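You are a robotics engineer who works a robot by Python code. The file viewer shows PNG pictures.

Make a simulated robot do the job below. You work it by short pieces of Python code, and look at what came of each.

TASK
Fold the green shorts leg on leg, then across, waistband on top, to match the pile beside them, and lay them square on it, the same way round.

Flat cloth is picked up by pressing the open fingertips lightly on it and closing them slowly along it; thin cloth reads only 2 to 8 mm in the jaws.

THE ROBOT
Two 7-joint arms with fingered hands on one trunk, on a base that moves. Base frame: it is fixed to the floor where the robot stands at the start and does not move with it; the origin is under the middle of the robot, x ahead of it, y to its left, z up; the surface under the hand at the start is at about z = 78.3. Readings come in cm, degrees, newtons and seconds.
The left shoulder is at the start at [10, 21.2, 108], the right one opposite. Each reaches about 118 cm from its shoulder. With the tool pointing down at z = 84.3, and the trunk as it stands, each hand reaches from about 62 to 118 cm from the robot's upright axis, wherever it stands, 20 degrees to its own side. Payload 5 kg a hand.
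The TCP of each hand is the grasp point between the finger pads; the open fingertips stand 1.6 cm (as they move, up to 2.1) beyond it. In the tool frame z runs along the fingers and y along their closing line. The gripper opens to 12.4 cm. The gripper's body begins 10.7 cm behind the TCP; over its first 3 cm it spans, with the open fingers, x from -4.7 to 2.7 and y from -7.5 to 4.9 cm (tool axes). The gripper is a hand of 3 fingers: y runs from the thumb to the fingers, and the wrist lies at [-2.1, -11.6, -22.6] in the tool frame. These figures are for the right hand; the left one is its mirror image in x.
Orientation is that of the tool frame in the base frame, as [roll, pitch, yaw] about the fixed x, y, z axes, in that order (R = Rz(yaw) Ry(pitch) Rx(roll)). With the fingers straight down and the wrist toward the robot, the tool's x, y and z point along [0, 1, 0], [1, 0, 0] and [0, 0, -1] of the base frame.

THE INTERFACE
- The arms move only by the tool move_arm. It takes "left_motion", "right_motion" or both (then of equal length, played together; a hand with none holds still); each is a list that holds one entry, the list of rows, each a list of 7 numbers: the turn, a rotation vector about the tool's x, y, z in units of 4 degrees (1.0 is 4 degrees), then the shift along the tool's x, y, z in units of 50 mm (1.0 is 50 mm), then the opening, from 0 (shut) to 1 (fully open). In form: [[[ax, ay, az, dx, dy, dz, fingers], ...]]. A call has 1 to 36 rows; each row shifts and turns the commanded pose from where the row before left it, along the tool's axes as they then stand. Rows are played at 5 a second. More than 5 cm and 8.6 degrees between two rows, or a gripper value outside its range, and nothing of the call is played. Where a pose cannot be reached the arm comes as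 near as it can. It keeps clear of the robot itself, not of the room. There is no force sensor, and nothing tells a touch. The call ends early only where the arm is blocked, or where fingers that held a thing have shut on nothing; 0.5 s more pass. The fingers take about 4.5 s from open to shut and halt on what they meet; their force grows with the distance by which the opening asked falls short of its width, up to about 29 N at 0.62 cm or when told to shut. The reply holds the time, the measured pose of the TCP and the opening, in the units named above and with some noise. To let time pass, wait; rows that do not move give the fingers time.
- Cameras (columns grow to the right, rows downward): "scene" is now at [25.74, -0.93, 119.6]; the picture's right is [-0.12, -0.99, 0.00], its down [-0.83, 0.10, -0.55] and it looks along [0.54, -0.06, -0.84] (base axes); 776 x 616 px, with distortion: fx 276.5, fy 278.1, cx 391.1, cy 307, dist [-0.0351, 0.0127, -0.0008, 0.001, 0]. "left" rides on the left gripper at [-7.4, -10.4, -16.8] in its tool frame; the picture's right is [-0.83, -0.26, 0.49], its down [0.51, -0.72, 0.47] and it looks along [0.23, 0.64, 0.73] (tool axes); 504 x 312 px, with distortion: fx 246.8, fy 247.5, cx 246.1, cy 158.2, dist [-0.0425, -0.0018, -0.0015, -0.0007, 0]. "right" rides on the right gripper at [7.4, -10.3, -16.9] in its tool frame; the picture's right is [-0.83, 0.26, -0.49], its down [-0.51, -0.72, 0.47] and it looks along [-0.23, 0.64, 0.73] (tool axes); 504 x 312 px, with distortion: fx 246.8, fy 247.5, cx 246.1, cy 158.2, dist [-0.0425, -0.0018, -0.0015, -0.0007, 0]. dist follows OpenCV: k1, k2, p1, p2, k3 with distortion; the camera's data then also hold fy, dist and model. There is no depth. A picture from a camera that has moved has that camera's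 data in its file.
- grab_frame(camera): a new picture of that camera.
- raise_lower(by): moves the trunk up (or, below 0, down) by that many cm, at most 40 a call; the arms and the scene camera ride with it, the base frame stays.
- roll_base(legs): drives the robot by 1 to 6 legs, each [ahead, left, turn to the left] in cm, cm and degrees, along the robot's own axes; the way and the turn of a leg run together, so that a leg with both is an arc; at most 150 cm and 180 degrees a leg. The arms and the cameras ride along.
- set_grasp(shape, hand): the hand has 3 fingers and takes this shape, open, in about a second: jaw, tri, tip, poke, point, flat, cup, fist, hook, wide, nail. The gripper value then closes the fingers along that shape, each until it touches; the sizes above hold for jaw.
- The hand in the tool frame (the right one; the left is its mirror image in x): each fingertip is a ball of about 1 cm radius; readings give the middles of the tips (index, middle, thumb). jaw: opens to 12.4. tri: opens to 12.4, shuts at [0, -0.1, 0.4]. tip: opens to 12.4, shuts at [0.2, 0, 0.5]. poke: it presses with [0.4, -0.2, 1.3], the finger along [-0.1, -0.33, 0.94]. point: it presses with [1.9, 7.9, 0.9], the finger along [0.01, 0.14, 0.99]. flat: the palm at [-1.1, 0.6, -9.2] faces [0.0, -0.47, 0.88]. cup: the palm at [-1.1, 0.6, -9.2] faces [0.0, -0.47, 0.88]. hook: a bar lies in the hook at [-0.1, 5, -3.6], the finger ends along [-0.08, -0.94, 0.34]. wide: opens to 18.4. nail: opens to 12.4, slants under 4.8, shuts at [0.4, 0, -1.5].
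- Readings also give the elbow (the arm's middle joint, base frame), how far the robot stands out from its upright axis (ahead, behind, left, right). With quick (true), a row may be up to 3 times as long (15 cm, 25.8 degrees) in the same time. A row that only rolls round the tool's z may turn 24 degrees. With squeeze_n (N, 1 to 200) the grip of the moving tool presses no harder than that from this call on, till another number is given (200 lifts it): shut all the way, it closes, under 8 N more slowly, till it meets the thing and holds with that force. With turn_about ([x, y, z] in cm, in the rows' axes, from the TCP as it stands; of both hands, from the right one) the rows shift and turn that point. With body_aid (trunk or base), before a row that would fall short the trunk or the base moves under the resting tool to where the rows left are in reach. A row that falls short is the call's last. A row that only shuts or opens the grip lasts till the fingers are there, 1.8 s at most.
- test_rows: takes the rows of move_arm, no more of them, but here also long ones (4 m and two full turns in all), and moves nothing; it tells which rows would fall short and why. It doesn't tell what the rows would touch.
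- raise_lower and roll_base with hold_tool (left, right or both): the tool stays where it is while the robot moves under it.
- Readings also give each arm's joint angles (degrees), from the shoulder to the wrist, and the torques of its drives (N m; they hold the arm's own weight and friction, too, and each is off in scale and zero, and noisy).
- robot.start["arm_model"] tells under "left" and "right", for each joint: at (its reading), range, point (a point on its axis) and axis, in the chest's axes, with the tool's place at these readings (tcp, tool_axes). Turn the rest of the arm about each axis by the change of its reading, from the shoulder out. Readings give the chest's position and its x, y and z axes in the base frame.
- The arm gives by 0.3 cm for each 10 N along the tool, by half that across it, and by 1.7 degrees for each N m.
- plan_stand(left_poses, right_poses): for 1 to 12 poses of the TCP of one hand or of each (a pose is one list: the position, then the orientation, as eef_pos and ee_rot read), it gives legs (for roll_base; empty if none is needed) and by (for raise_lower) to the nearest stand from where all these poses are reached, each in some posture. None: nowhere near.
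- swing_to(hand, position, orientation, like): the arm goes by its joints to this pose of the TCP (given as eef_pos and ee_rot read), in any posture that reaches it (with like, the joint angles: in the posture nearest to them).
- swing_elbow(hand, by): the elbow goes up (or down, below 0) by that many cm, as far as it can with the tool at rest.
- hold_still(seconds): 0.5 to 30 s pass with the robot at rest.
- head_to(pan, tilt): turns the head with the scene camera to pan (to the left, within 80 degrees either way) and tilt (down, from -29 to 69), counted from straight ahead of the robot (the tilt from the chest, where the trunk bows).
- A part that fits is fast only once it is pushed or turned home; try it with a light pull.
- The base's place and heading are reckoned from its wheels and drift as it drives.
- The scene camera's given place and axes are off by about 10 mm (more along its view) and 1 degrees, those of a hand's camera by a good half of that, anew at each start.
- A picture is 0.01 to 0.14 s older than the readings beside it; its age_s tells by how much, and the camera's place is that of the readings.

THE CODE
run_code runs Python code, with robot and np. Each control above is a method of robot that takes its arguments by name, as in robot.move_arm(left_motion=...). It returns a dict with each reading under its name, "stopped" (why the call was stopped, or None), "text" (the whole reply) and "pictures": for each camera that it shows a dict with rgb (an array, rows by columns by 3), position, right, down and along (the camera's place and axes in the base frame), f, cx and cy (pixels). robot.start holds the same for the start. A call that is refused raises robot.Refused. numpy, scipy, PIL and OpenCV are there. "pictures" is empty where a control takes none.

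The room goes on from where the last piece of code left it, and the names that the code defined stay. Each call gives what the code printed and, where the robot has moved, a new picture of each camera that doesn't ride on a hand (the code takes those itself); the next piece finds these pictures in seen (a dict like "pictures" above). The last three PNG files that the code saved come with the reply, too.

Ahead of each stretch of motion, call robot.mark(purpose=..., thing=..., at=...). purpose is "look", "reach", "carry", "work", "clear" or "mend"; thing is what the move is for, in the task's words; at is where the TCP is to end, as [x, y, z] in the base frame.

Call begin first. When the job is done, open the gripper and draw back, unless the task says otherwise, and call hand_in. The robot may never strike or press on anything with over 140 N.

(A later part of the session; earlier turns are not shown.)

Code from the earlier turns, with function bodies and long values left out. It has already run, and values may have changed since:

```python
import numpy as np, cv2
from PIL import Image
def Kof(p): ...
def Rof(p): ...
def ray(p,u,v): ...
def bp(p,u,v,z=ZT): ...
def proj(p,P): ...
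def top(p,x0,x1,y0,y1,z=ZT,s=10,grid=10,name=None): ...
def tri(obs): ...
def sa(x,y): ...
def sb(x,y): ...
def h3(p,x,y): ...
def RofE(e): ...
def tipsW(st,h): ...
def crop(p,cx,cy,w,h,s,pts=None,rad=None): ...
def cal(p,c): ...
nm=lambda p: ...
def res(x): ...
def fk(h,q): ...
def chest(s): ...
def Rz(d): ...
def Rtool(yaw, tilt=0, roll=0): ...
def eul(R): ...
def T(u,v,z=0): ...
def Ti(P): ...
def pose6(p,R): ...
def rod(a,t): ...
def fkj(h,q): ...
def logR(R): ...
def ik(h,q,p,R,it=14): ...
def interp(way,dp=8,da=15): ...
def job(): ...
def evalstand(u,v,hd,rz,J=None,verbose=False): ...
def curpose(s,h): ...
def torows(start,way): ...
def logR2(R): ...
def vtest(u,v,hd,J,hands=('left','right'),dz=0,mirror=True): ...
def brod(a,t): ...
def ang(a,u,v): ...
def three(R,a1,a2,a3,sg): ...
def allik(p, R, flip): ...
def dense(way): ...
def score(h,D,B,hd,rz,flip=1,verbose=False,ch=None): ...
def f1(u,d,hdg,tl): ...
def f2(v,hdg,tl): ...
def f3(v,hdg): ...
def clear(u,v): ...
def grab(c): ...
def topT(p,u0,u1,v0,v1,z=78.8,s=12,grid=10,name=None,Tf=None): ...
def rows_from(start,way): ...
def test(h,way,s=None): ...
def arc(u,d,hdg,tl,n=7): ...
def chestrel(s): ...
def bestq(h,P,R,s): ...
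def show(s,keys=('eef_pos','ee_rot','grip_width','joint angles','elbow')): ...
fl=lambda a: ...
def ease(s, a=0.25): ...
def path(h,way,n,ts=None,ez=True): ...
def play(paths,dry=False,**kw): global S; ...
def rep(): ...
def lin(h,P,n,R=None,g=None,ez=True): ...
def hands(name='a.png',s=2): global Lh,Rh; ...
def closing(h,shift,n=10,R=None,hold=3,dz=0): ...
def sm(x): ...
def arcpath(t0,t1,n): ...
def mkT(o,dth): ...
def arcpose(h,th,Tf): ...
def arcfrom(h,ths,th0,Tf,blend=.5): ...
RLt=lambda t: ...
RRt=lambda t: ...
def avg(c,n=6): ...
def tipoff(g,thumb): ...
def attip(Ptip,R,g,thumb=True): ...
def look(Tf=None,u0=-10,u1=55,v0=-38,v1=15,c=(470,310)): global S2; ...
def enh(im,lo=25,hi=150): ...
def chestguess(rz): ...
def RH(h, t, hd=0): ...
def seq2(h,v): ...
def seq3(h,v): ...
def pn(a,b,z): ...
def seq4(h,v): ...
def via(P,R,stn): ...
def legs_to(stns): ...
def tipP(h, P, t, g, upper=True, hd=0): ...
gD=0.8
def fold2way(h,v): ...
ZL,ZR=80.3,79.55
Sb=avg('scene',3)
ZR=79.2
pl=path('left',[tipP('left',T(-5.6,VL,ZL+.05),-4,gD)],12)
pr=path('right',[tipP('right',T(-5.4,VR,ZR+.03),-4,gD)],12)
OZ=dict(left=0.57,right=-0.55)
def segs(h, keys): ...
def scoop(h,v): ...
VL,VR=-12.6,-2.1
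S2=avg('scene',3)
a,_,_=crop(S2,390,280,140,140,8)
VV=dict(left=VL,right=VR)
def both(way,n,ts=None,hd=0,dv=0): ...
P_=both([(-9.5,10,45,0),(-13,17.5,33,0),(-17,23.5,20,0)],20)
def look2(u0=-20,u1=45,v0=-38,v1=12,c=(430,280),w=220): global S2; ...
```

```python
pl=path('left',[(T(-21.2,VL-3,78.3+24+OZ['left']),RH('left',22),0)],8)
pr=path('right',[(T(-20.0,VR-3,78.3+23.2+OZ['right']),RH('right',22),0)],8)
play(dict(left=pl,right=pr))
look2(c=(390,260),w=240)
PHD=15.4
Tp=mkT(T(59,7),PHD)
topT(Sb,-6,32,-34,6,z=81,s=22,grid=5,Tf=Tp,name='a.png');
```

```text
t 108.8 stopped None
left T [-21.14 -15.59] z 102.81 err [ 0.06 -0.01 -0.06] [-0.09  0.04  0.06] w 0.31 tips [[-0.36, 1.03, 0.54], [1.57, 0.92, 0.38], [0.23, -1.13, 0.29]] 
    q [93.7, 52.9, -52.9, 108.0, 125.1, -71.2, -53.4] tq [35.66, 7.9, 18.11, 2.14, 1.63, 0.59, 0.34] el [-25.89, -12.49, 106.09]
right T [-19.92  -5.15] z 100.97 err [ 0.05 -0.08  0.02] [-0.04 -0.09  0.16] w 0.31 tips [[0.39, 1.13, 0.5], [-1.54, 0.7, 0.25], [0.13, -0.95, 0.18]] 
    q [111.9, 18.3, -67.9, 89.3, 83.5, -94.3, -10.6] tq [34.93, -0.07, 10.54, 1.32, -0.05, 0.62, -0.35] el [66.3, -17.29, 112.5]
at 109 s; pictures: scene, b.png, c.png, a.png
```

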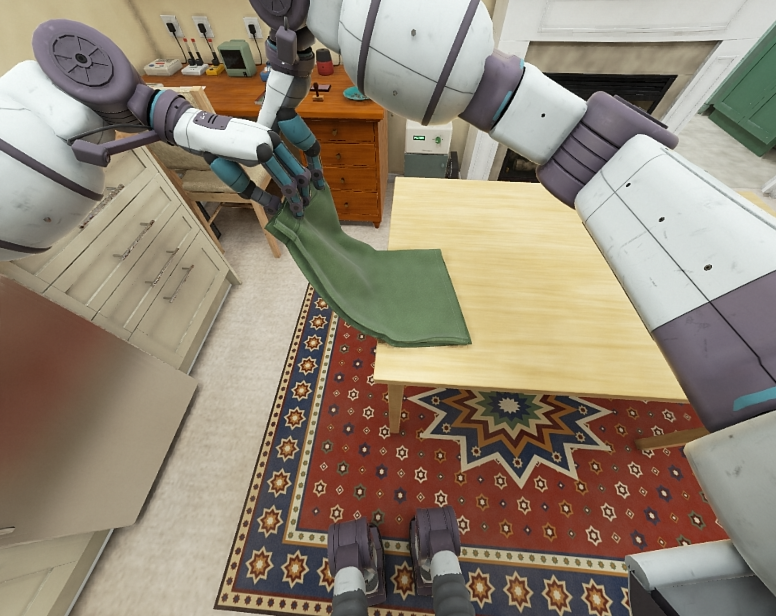

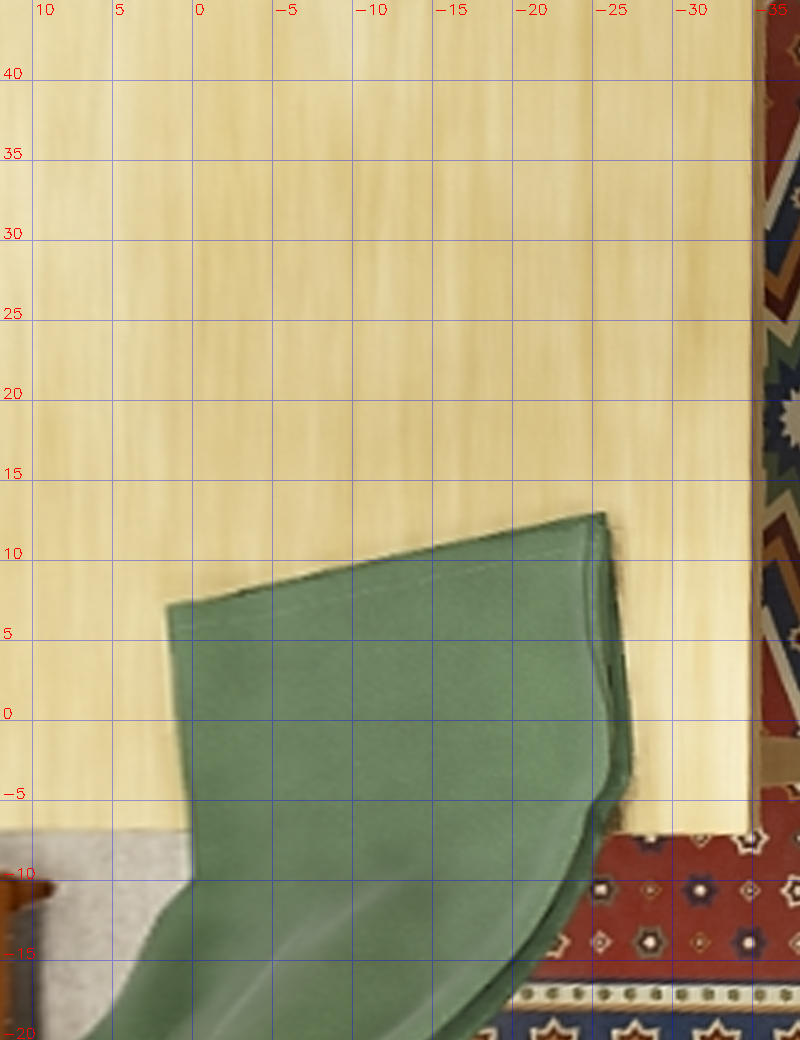

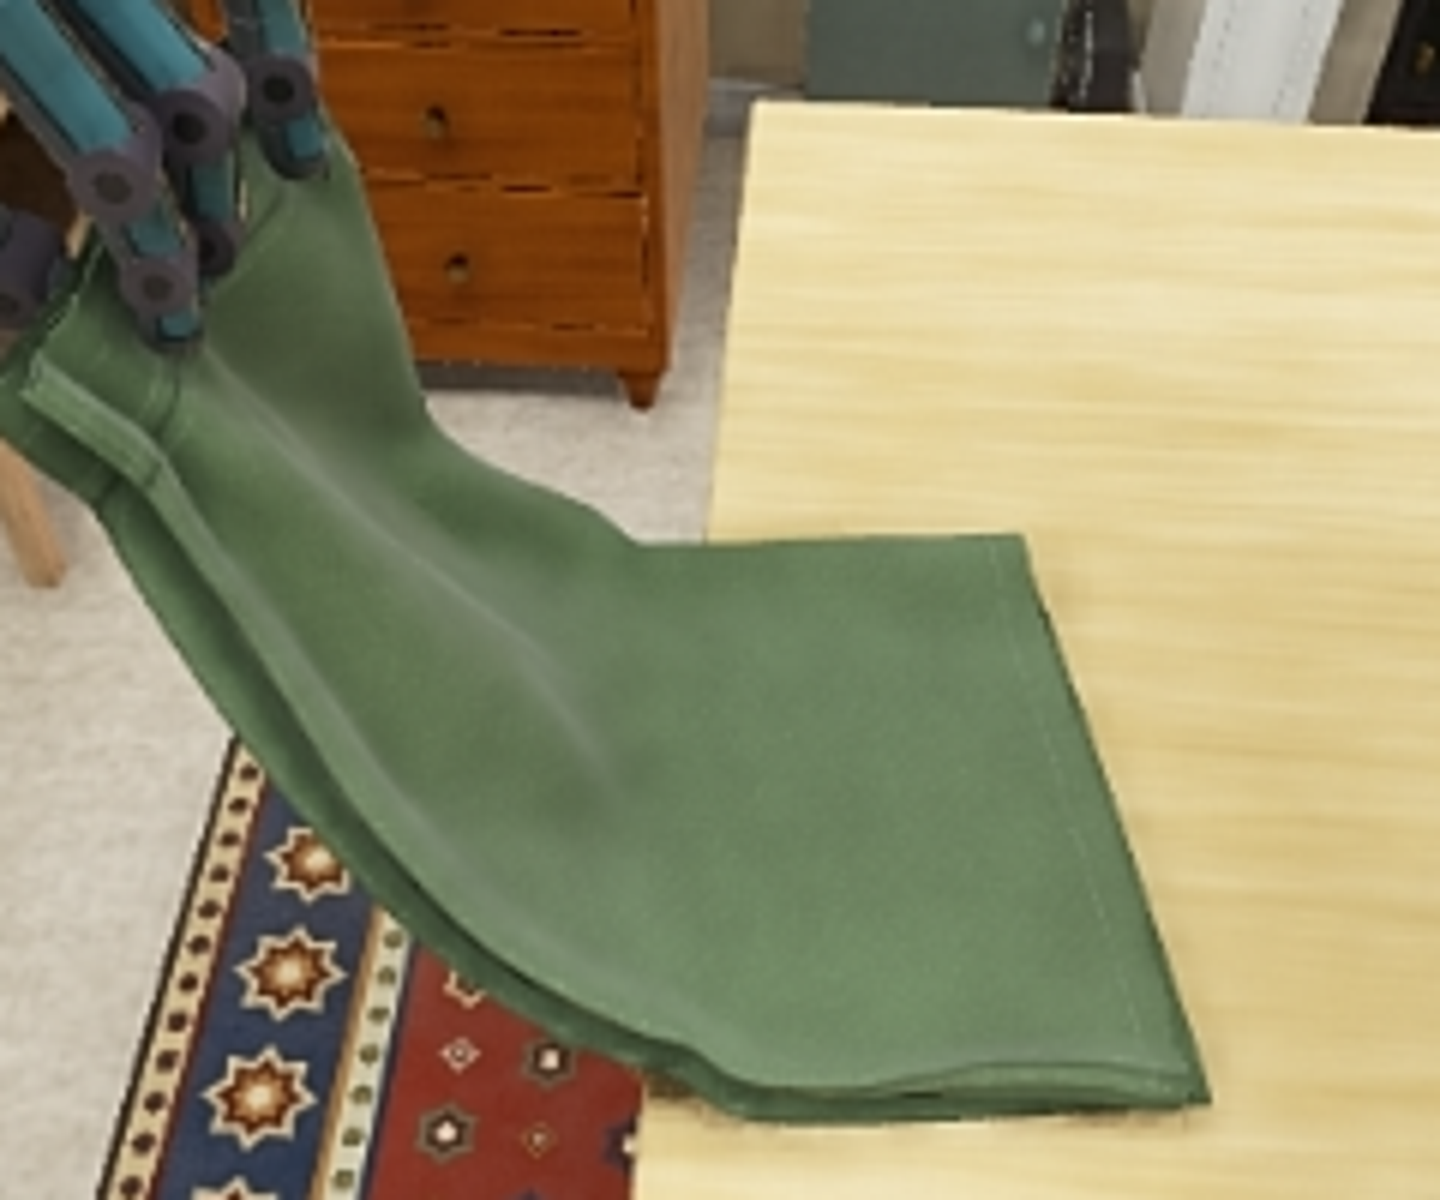

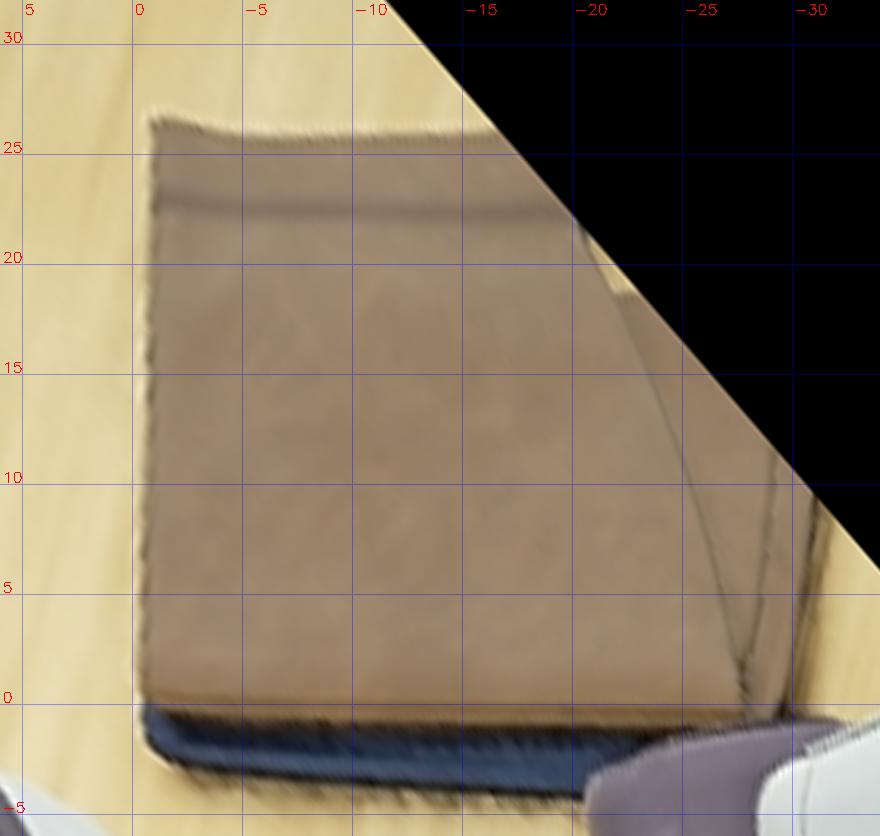

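```python
robot.mark(purpose='mend',thing='green shorts, square the legs with the table edge',at=fl(T(-17,VL+4,102.7)))
P_=both([(-17.0,24.0,18,0)],10,dv=4.0)
play(P_)
look2(c=(390,260),w=240)
```

```text
t 111.4 stopped None
left T [-16.97  -8.63] z 102.89 err [ 0.01 -0.04  0.02] [0.   0.   0.16] w 0.31 tips [[-0.36, 1.03, 0.54], [1.53, 0.93, 0.3], [0.23, -1.13, 0.29]] 
    q [99.7, 43.0, -57.3, 99.1, 118.9, -73.4, -50.6] tq [39.57, 3.27, 18.41, 2.56, 1.28, 0.97, 0.39] el [-18.48, -7.5, 106.79]
right T [-16.92   1.9 ] z 101.77 err [ 0.07 -0.04  0.02] [ 0.1  -0.27  0.26] w 0.31 tips [[0.42, 1.15, 0.52], [-1.54, 0.7, 0.25], [0.13, -0.95, 0.18]] 
    q [111.7, 20.3, -64.9, 81.7, 84.2, -92.4, -20.4] tq [37.65, -1.93, 10.28, 5.08, 0.64, 1.16, -0.12] el [67.81, -18.11, 112.51]
at 112 s; pictures: scene, a.png, b.png, c.png
```

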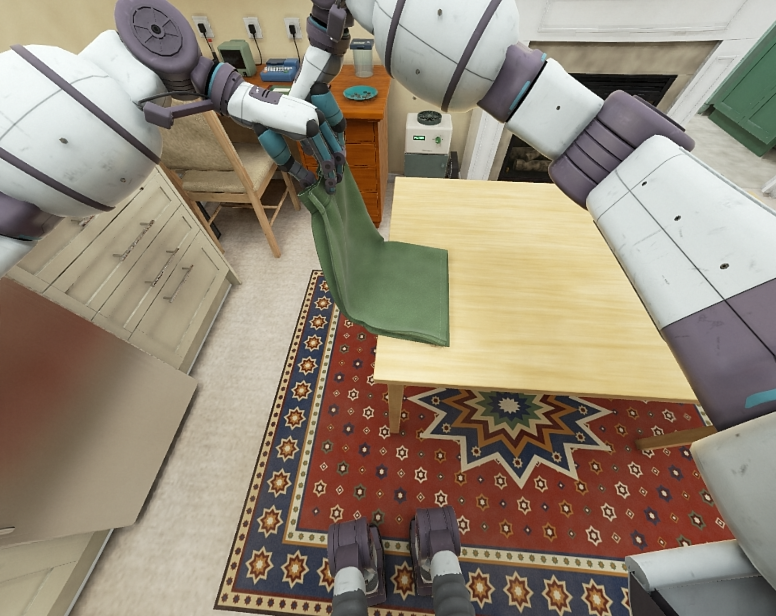

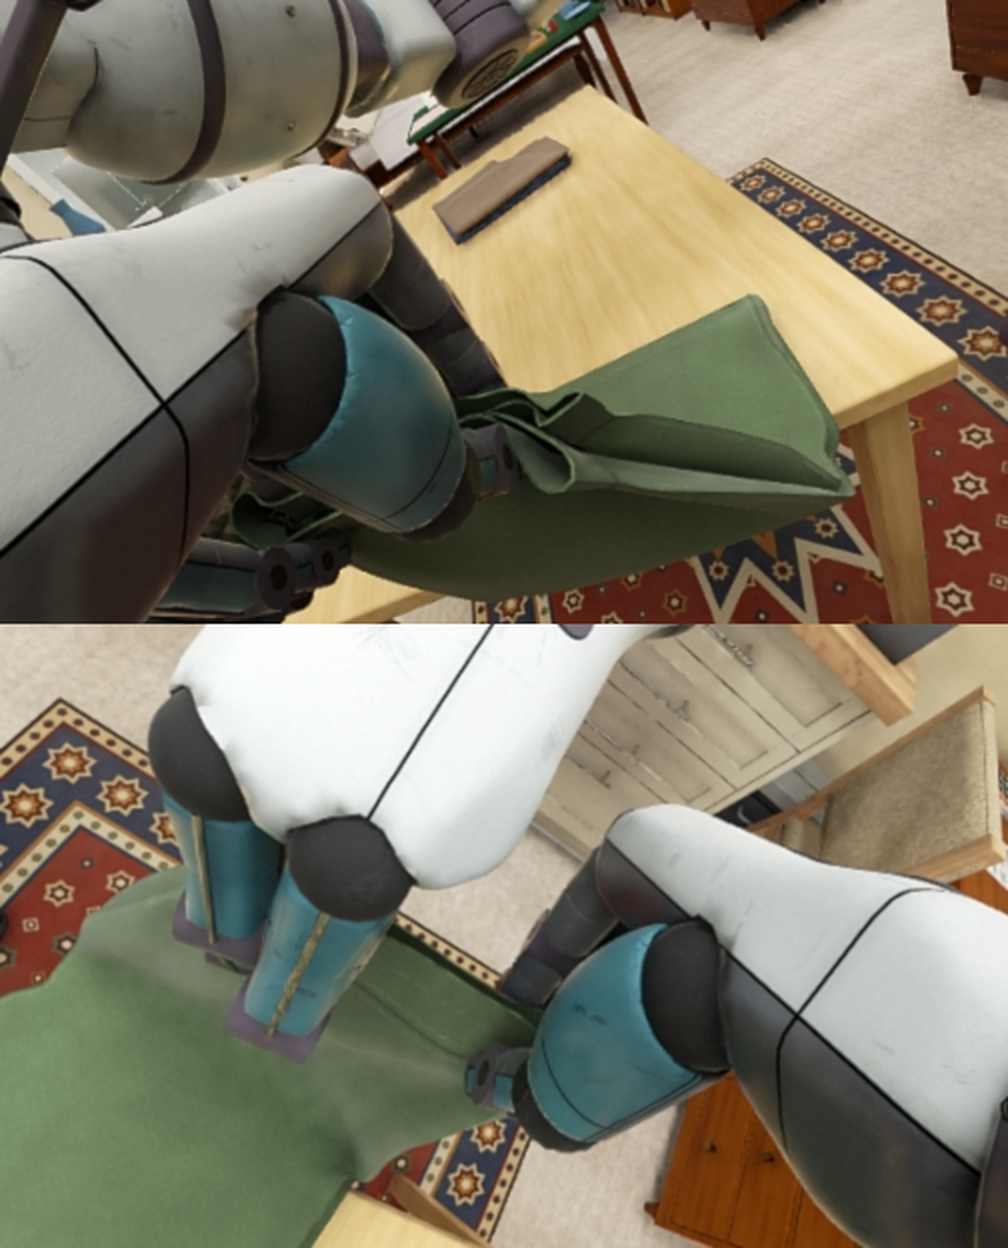

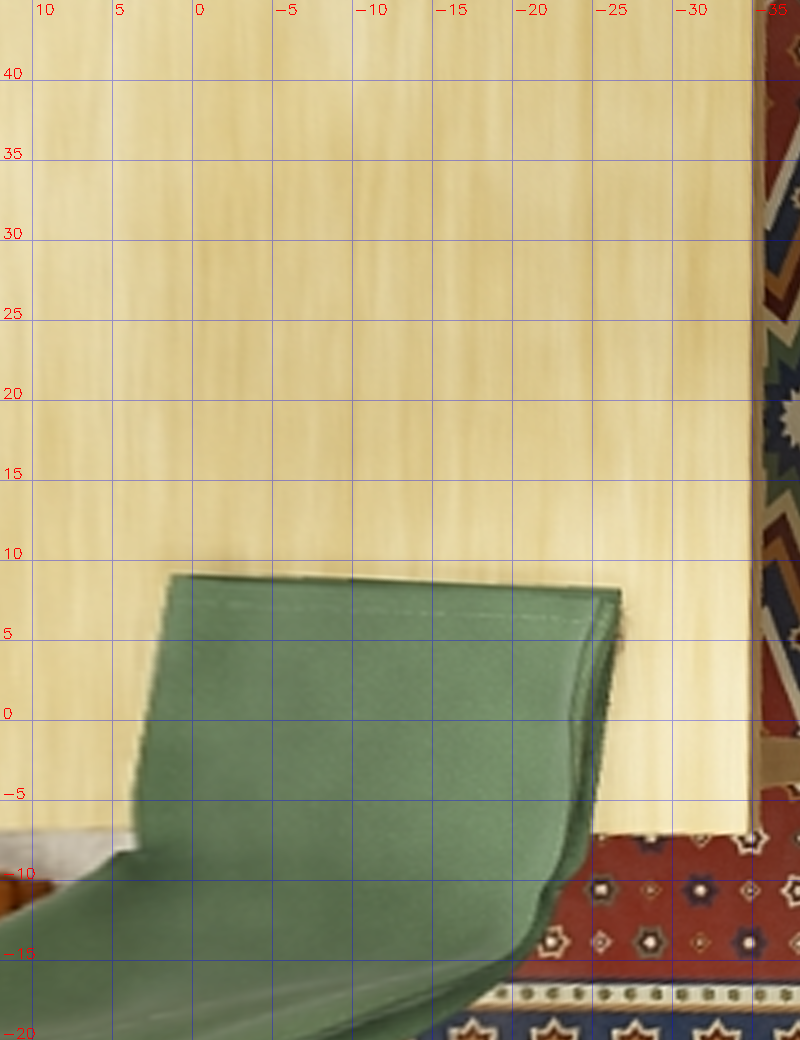

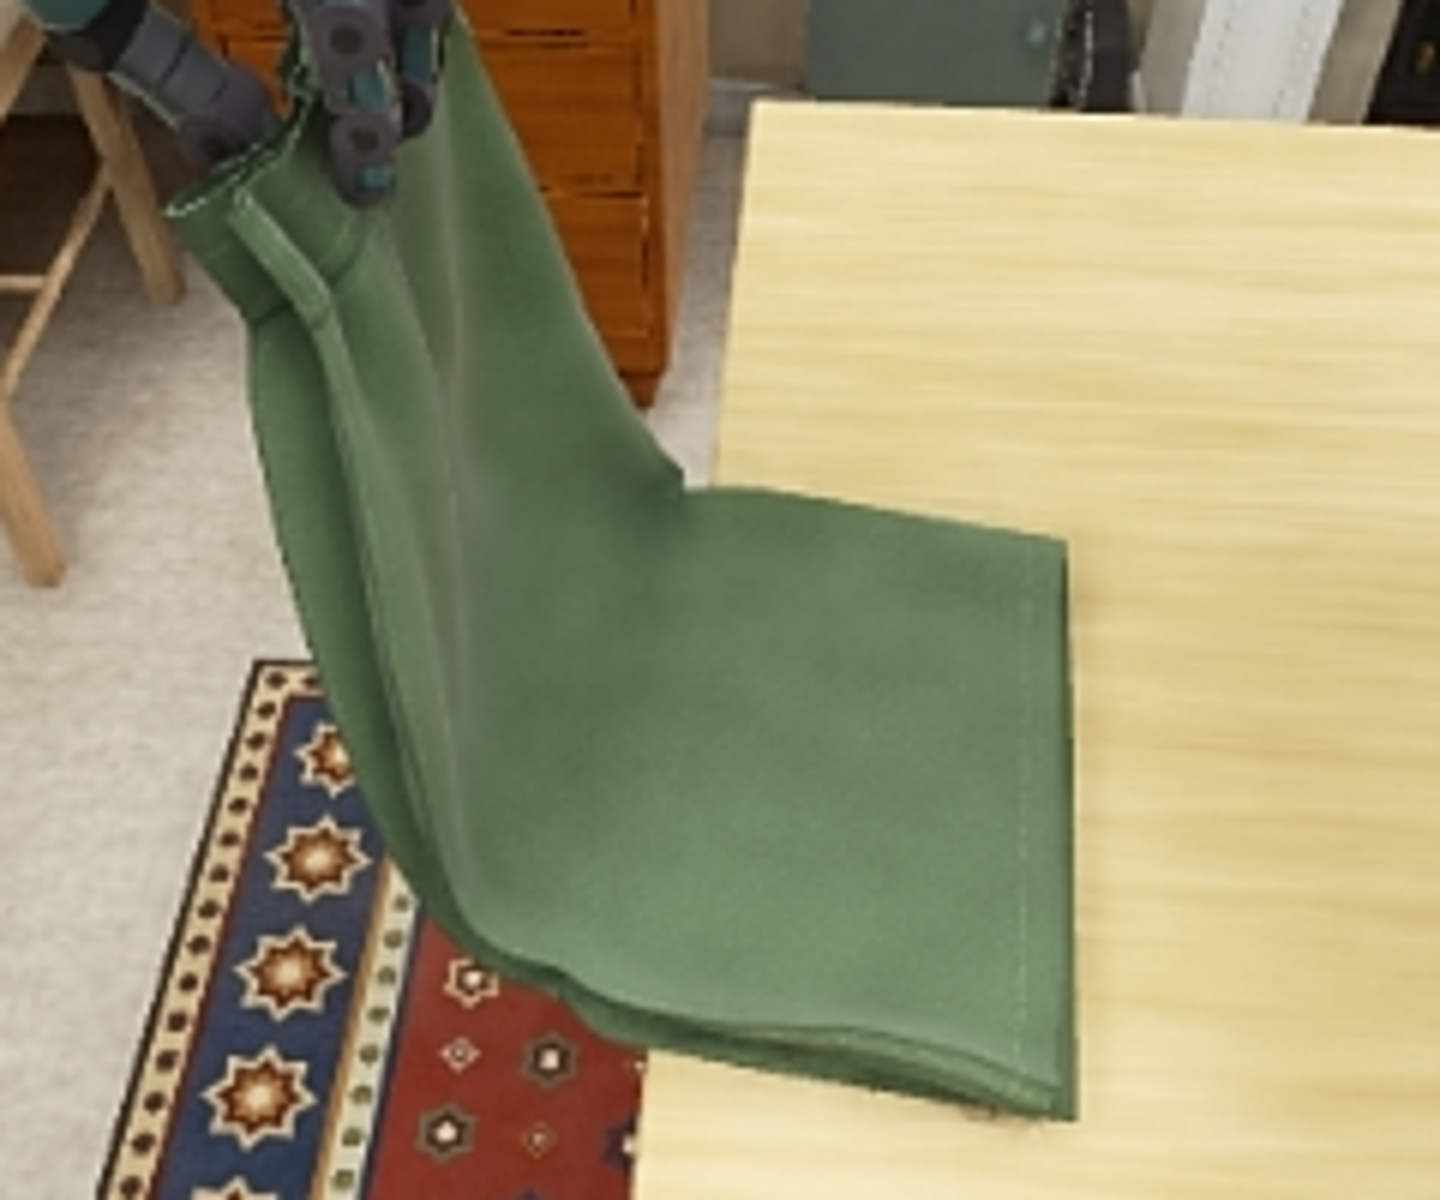

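```python
way=[(-11.5,26.6,6,3.5),(-3,23.8,-14,3.2),(4.3,15.5,-30,2.9),(9.7,3.6,-40,2.65)]
P_={h:path(h,[(T(u-(.3 if h=='left' else 0),VV[h]+dv,78.3+z+OZ[h]),RH(h,t),0) for u,z,t,dv in way],28,ts=[0,.17,.41,.69,1]) for h in VV}
play(P_,dry=True)
robot.mark(purpose='work',thing='green shorts, fold across',at=fl(P_['left'][-1][0]))
play(P_)
look2(c=(420,280),w=240)
```

```text
left 28 max step cm 1.99 deg 3.97
right 28 max step cm 1.99 deg 3.97
every row is in reach
t 117.8 stopped None
left T [ 9.49 -9.96] z 82.56 err [ 0.07 -0.05  0.09] [-0.18  0.08  0.06] w 0.29 tips [[-0.39, 1.06, 0.35], [1.49, 0.85, 0.34], [0.09, -1.24, 0.28]] 
    q [114.3, -1.1, -95.6, 84.0, 83.2, -86.8, -15.4] tq [40.73, -3.22, 17.69, 1.02, 0.43, -0.43, 0.3] el [18.3, -4.1, 112.29]
right T [9.77 0.51] z 81.38 err [ 0.05 -0.06  0.03] [-0.13 -0.05  0.06] w 0.29 tips [[0.42, 1.15, 0.52], [-1.54, 0.7, 0.25], [0.25, -0.85, 0.18]] 
    q [57.7, 48.5, -27.3, 87.9, 126.8, -64.6, -79.1] tq [23.89, 25.5, 9.6, 12.12, 2.37, 1.09, -0.03] el [81.7, -50.4, 90.31]
at 118 s; pictures: scene, a.png, b.png, c.png
```

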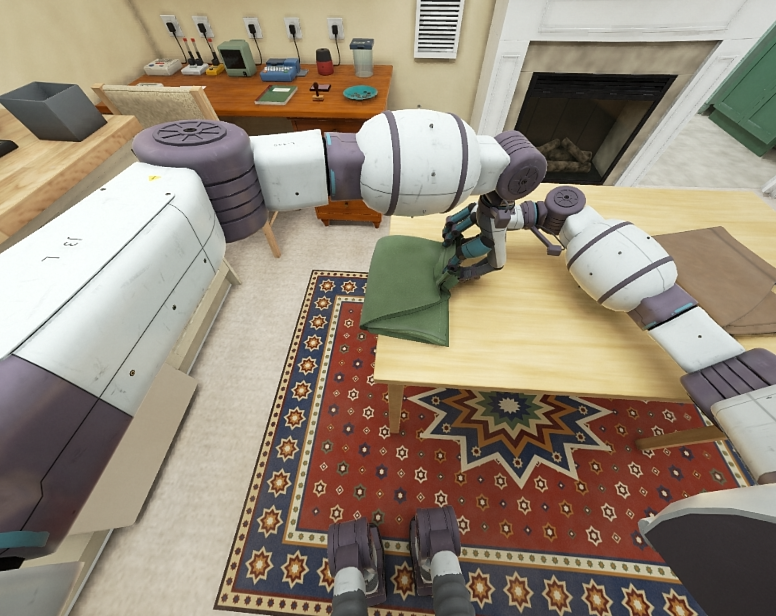

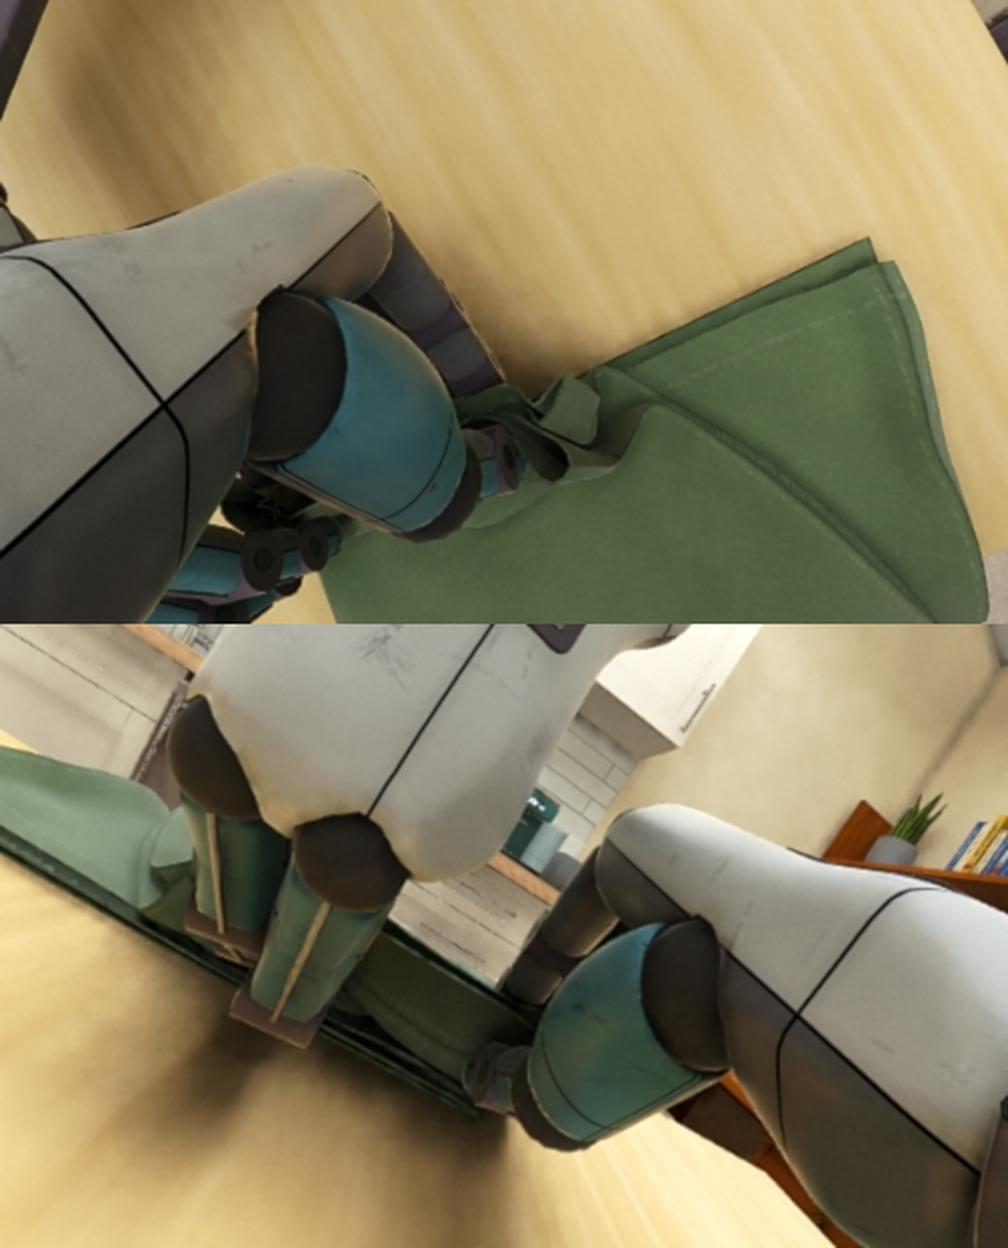

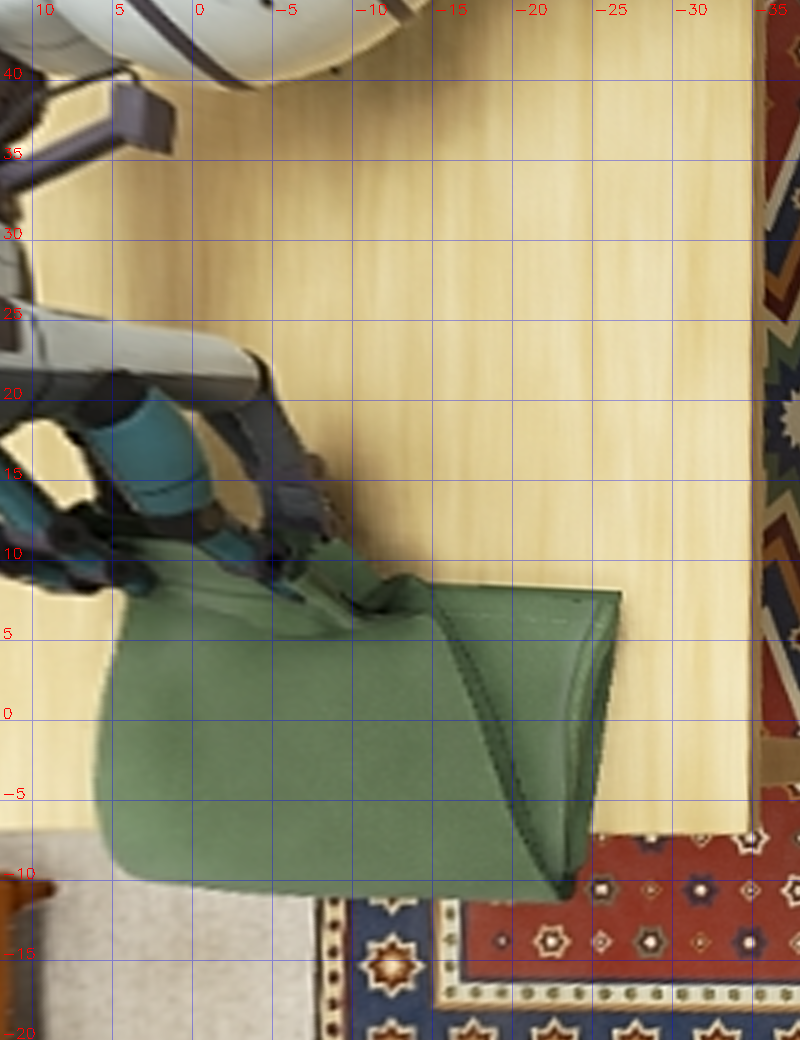

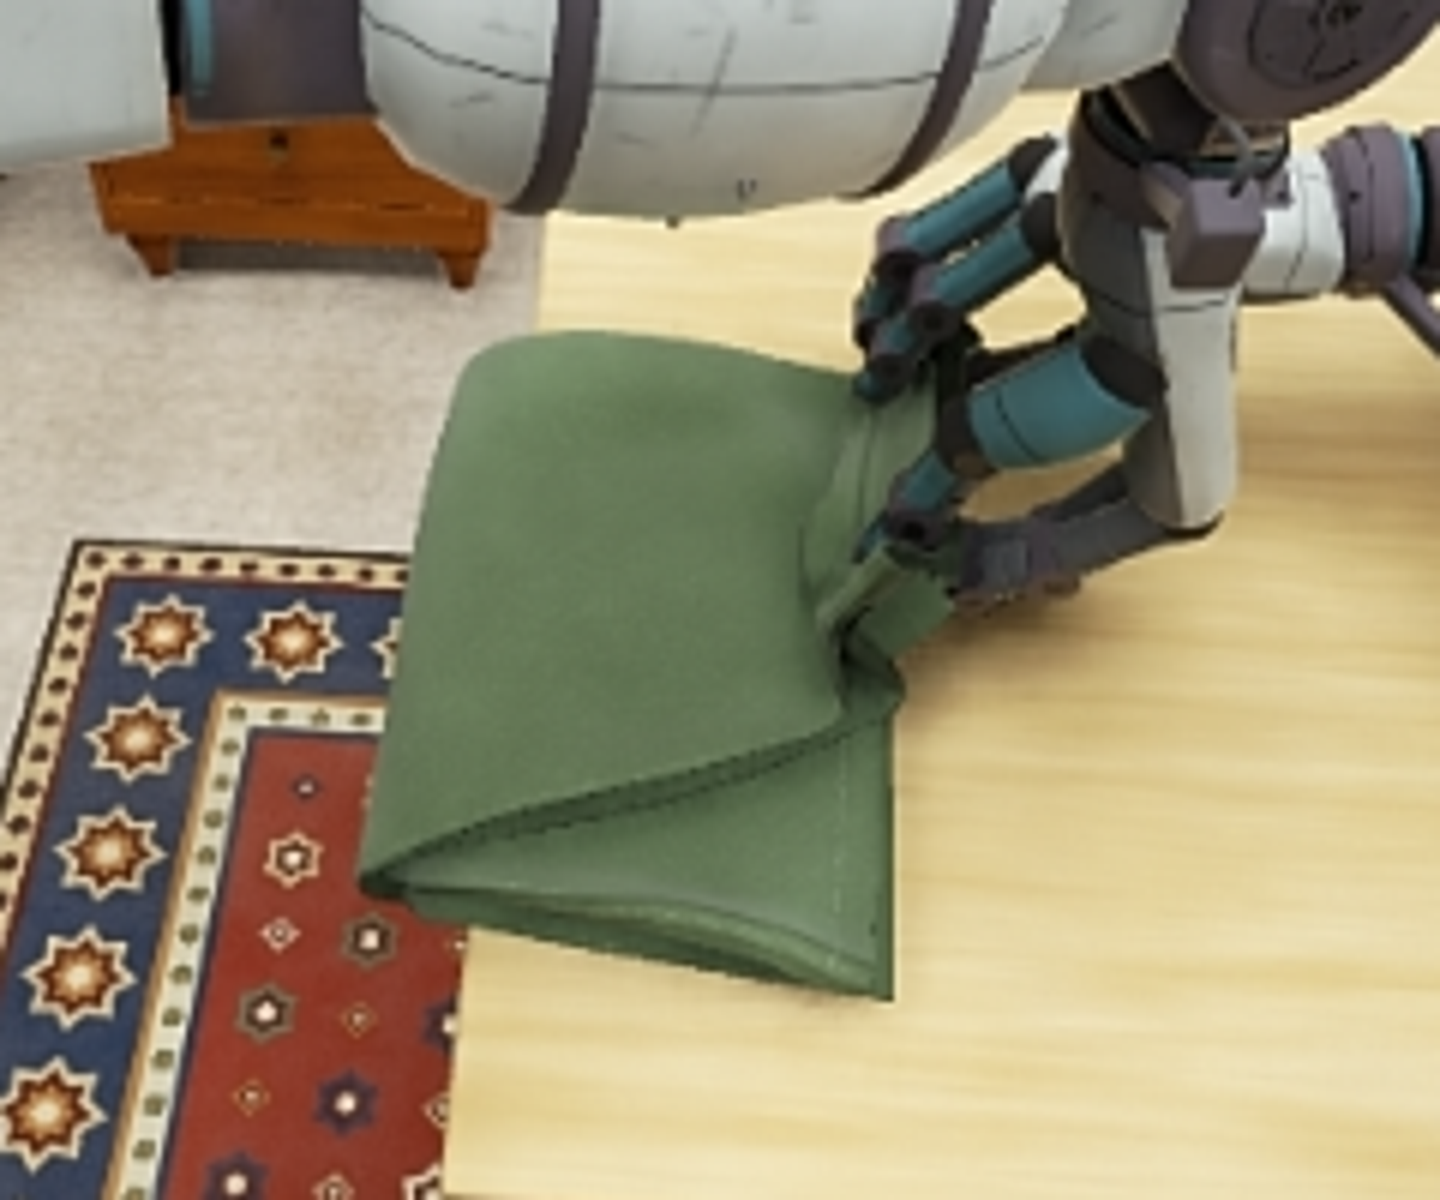

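```python
def rel(h):
    v=VV[h]+2.65;o=78.3+OZ[h];du=-.3 if h=='left' else 0
    return segs(h,[(tipP(h,T(11+du,v,o+2.0),-36,2.5/12.4,True),6),(tipP(h,T(15+du,v,o+1.8),-22,3.5/12.4,True),5),(tipP(h,T(13.5+du,v,o+3.0),-11,3.5/12.4,False),4),(tipP(h,T(15.5+du,v,o+6),-5,4.5/12.4,False),3),(tipP(h,T(15+du,v,o+10),0,5.5/12.4,False),3)])
P_={h:rel(h) for h in VV}
play(P_,dry=True)
robot.mark(purpose='clear',thing='green shorts, waistband',at=fl(P_['left'][-1][0]))
play(P_)
look2(c=(420,280),w=240)
```

```text
left 21 max step cm 1.64 deg 2.80
right 21 max step cm 1.64 deg 2.80
every row is in reach
t 122.6 stopped None
left T [18.59 -9.96] z 89.21 err [ 0.08 -0.05 -0.08] [ 0.13  0.05 -0.14] w 5.33 tips [[-0.89, 3.75, 0.5], [1.67, 3.72, 0.47], [0.02, -3.88, 0.43]] 
    q [105.4, 7.7, -79.5, 92.5, 87.4, -63.9, -21.3] tq [41.98, -5.03, 19.06, 2.64, 0.53, 1.01, 0.26] el [10.8, -3.4, 106.11]
right T [18.86  0.59] z 88.11 err [ 0.08  0.01 -0.06] [0.   0.   0.06] w 5.28 tips [[0.88, 3.68, 0.55], [-1.56, 3.7, 0.45], [-0.01, -3.78, 0.44]] 
    q [79.1, 59.4, -42.3, 97.9, 99.7, -78.1, -50.9] tq [25.53, 21.02, 10.53, 7.1, 1.99, 1.05, -0.05] el [87.6, -47.91, 102.6]
at 123 s; pictures: scene, a.png, b.png, c.png
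```

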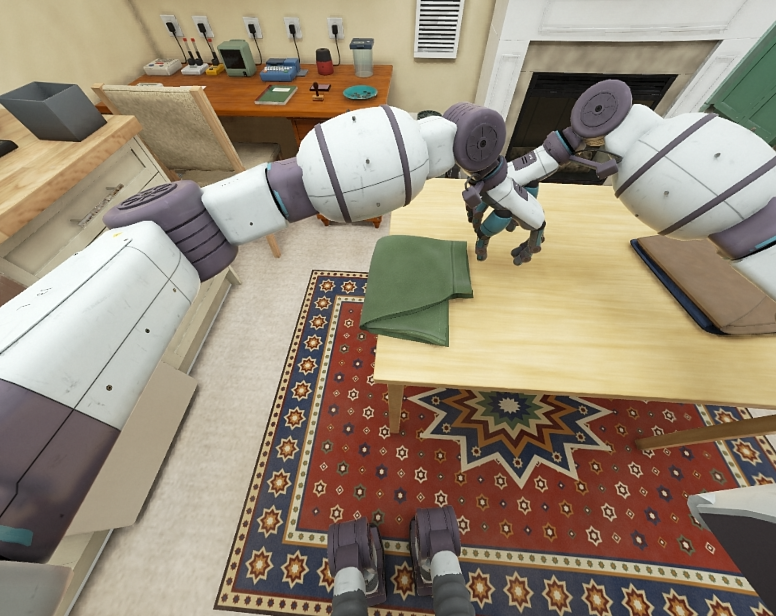

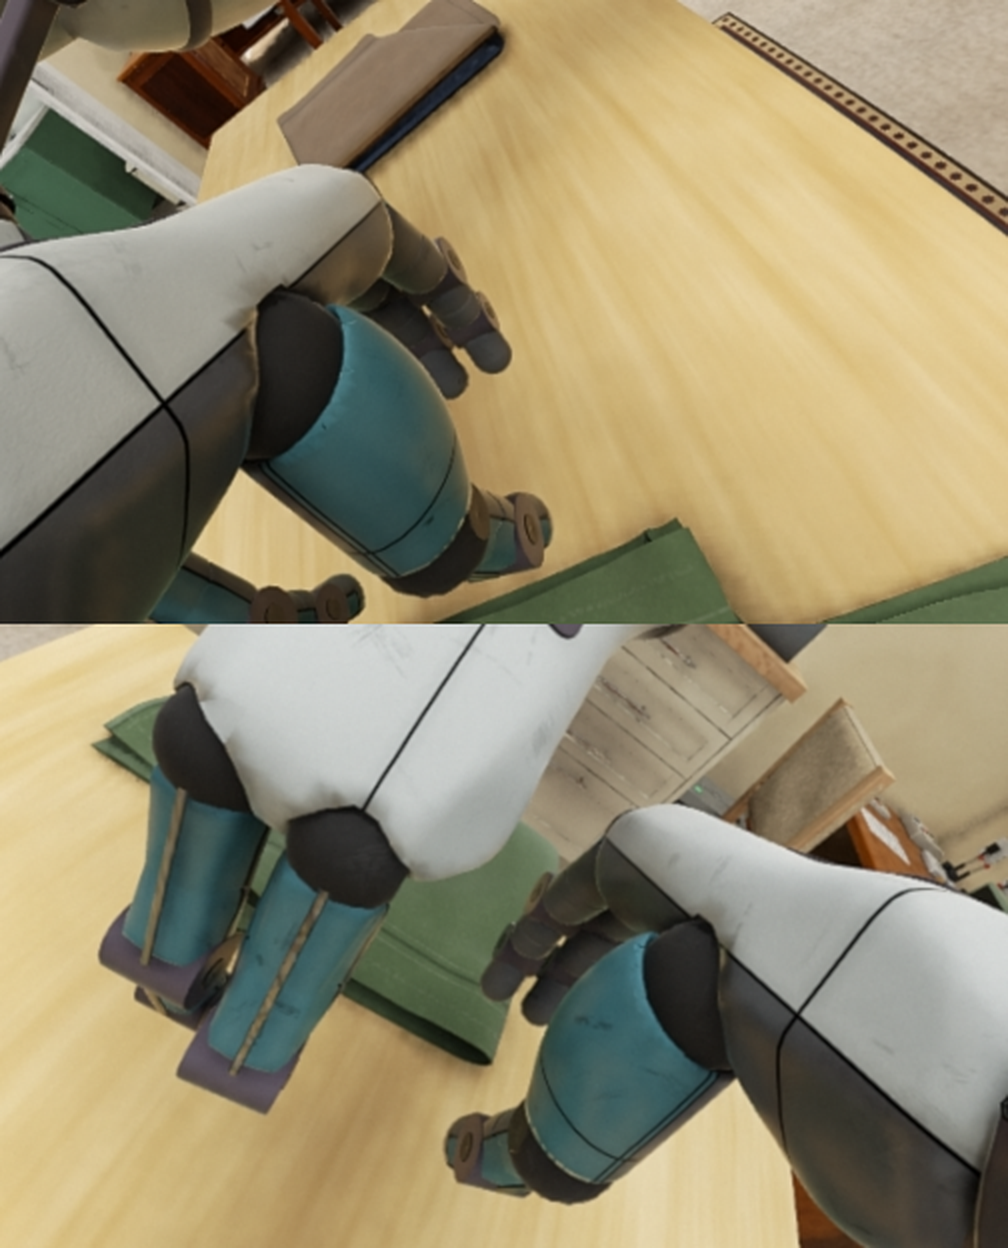

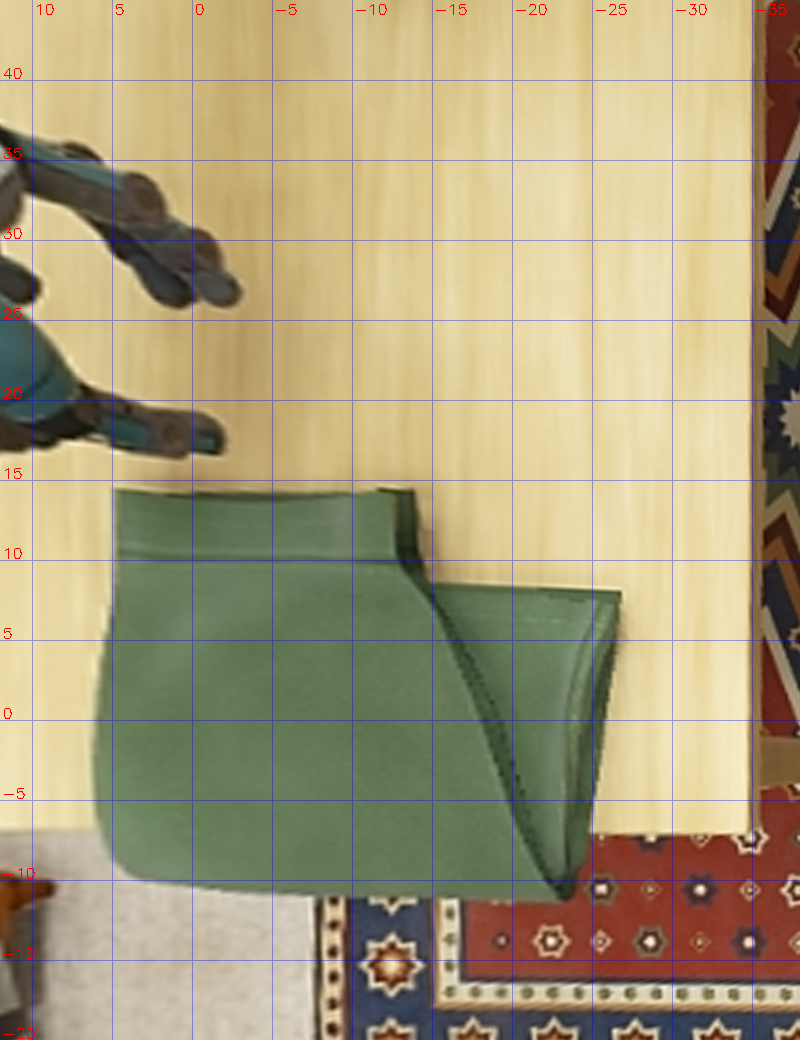

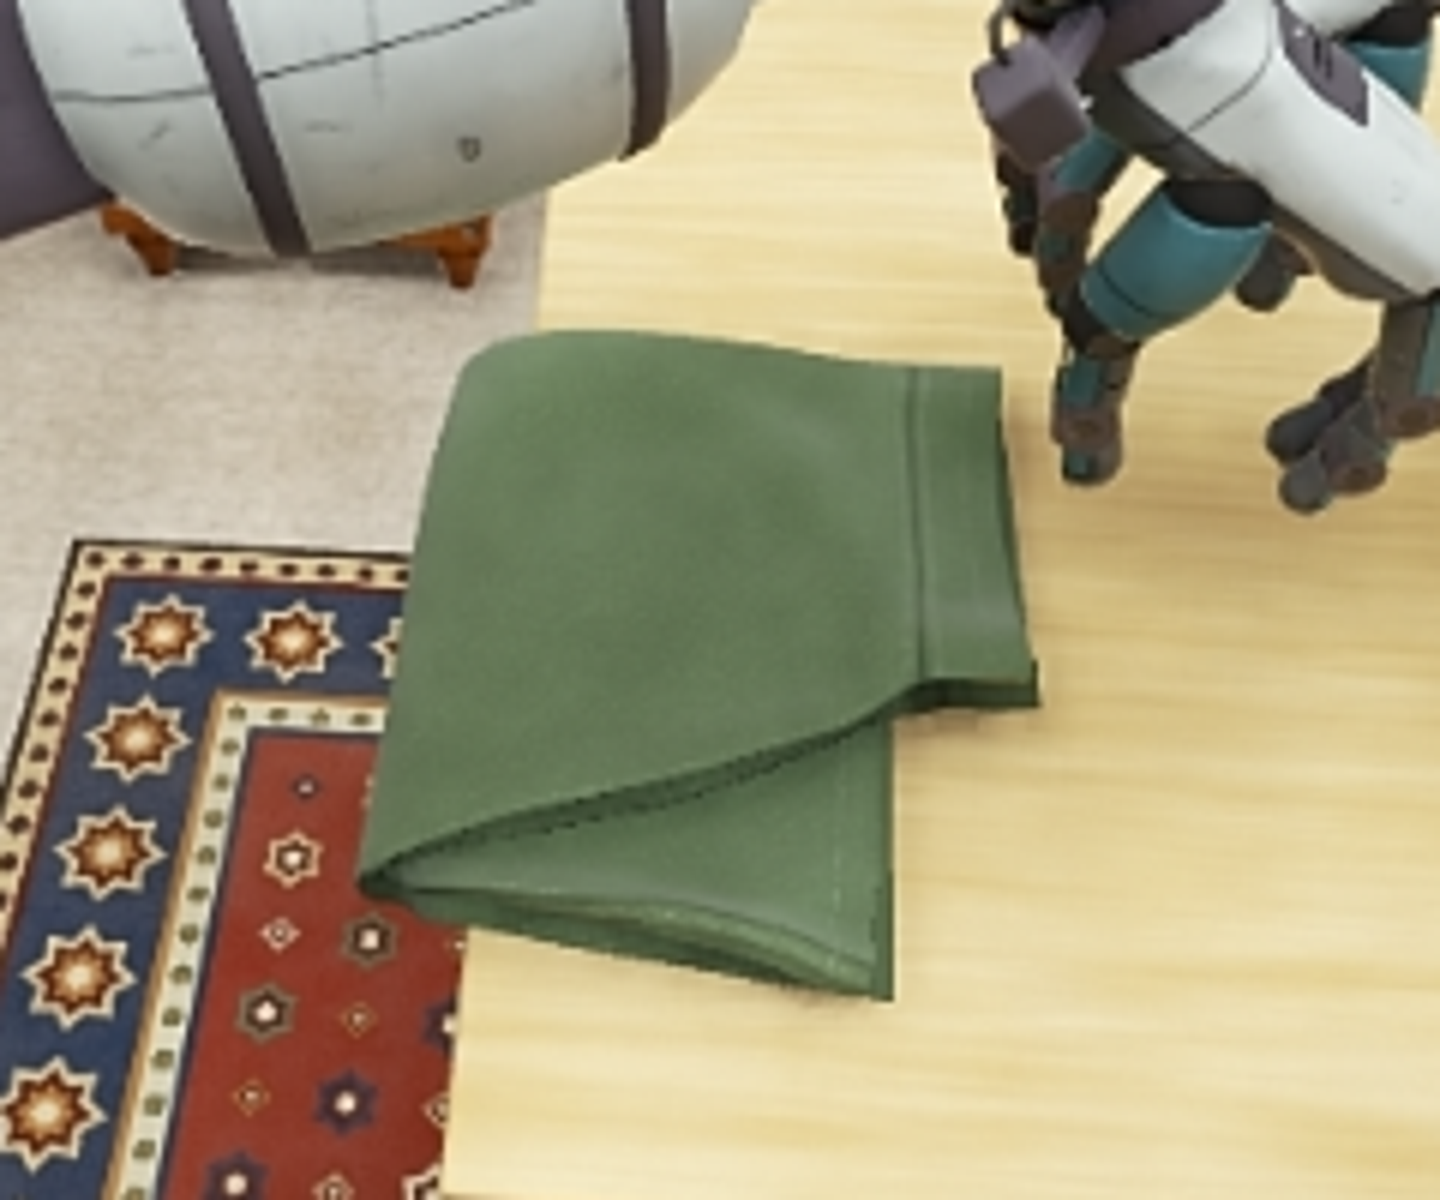

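```python
V3=dict(left=-19.3,right=0.3);TG=56
def toFold(h):
    v=V3[h];o=OZ[h];v0=VV[h]+2.65
    return segs(h,[(tipP(h,T(20,v0+.05*(v-v0),89+o),1,.5),2),(tipP(h,T(4,v0+.7*(v-v0),89+o),9,.72),7),(tipP(h,T(-6.3,v,87.3+o),27,.8),5),(tipP(h,T(-6.8,v,85.3+o),TG-3,.8),5),(tipP(h,T(-6.8,v,85+o),TG,.8),2)])
P_={h:toFold(h) for h in VV}
play(P_,dry=True)
robot.mark(purpose='reach',thing='folded green shorts, fold edge',at=fl(T(-7.8,V3['left'],81)))
play(P_)
look2(c=(400,280),w=240)
```

```text
left 21 max step cm 2.95 deg 5.20
right 21 max step cm 2.82 deg 5.20
every row is in reach
t 127.3 stopped None
left T [-10.56 -19.25] z 80.86 err [-0.05  0.09 -0.01] [ 0.22  0.23 -0.04] w 10.01 tips [[-0.84, 5.9, 0.45], [1.46, 5.89, 0.51], [-0.04, -6.15, 0.42]] 
    q [59.8, 42.9, -48.8, 99.5, 143.0, -60.3, -93.2] tq [27.61, 11.33, 13.28, 9.16, 1.54, -0.25, 0.49] el [-22.29, -22.38, 87.3]
right T [-10.53   0.31] z 79.8 err [-0.05  0.03  0.05] [ 0.   -0.   -0.14] w 10.08 tips [[0.79, 5.96, 0.54], [-1.6, 5.89, 0.48], [-0.01, -6.04, 0.4]] 
    q [105.3, 11.9, -85.4, 70.8, 68.6, -104.0, -20.4] tq [35.69, -3.41, 9.27, 5.56, 0.41, -0.52, -0.28] el [60.9, -16.2, 105.9]
at 127 s; pictures: scene, a.png, b.png, c.png
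```

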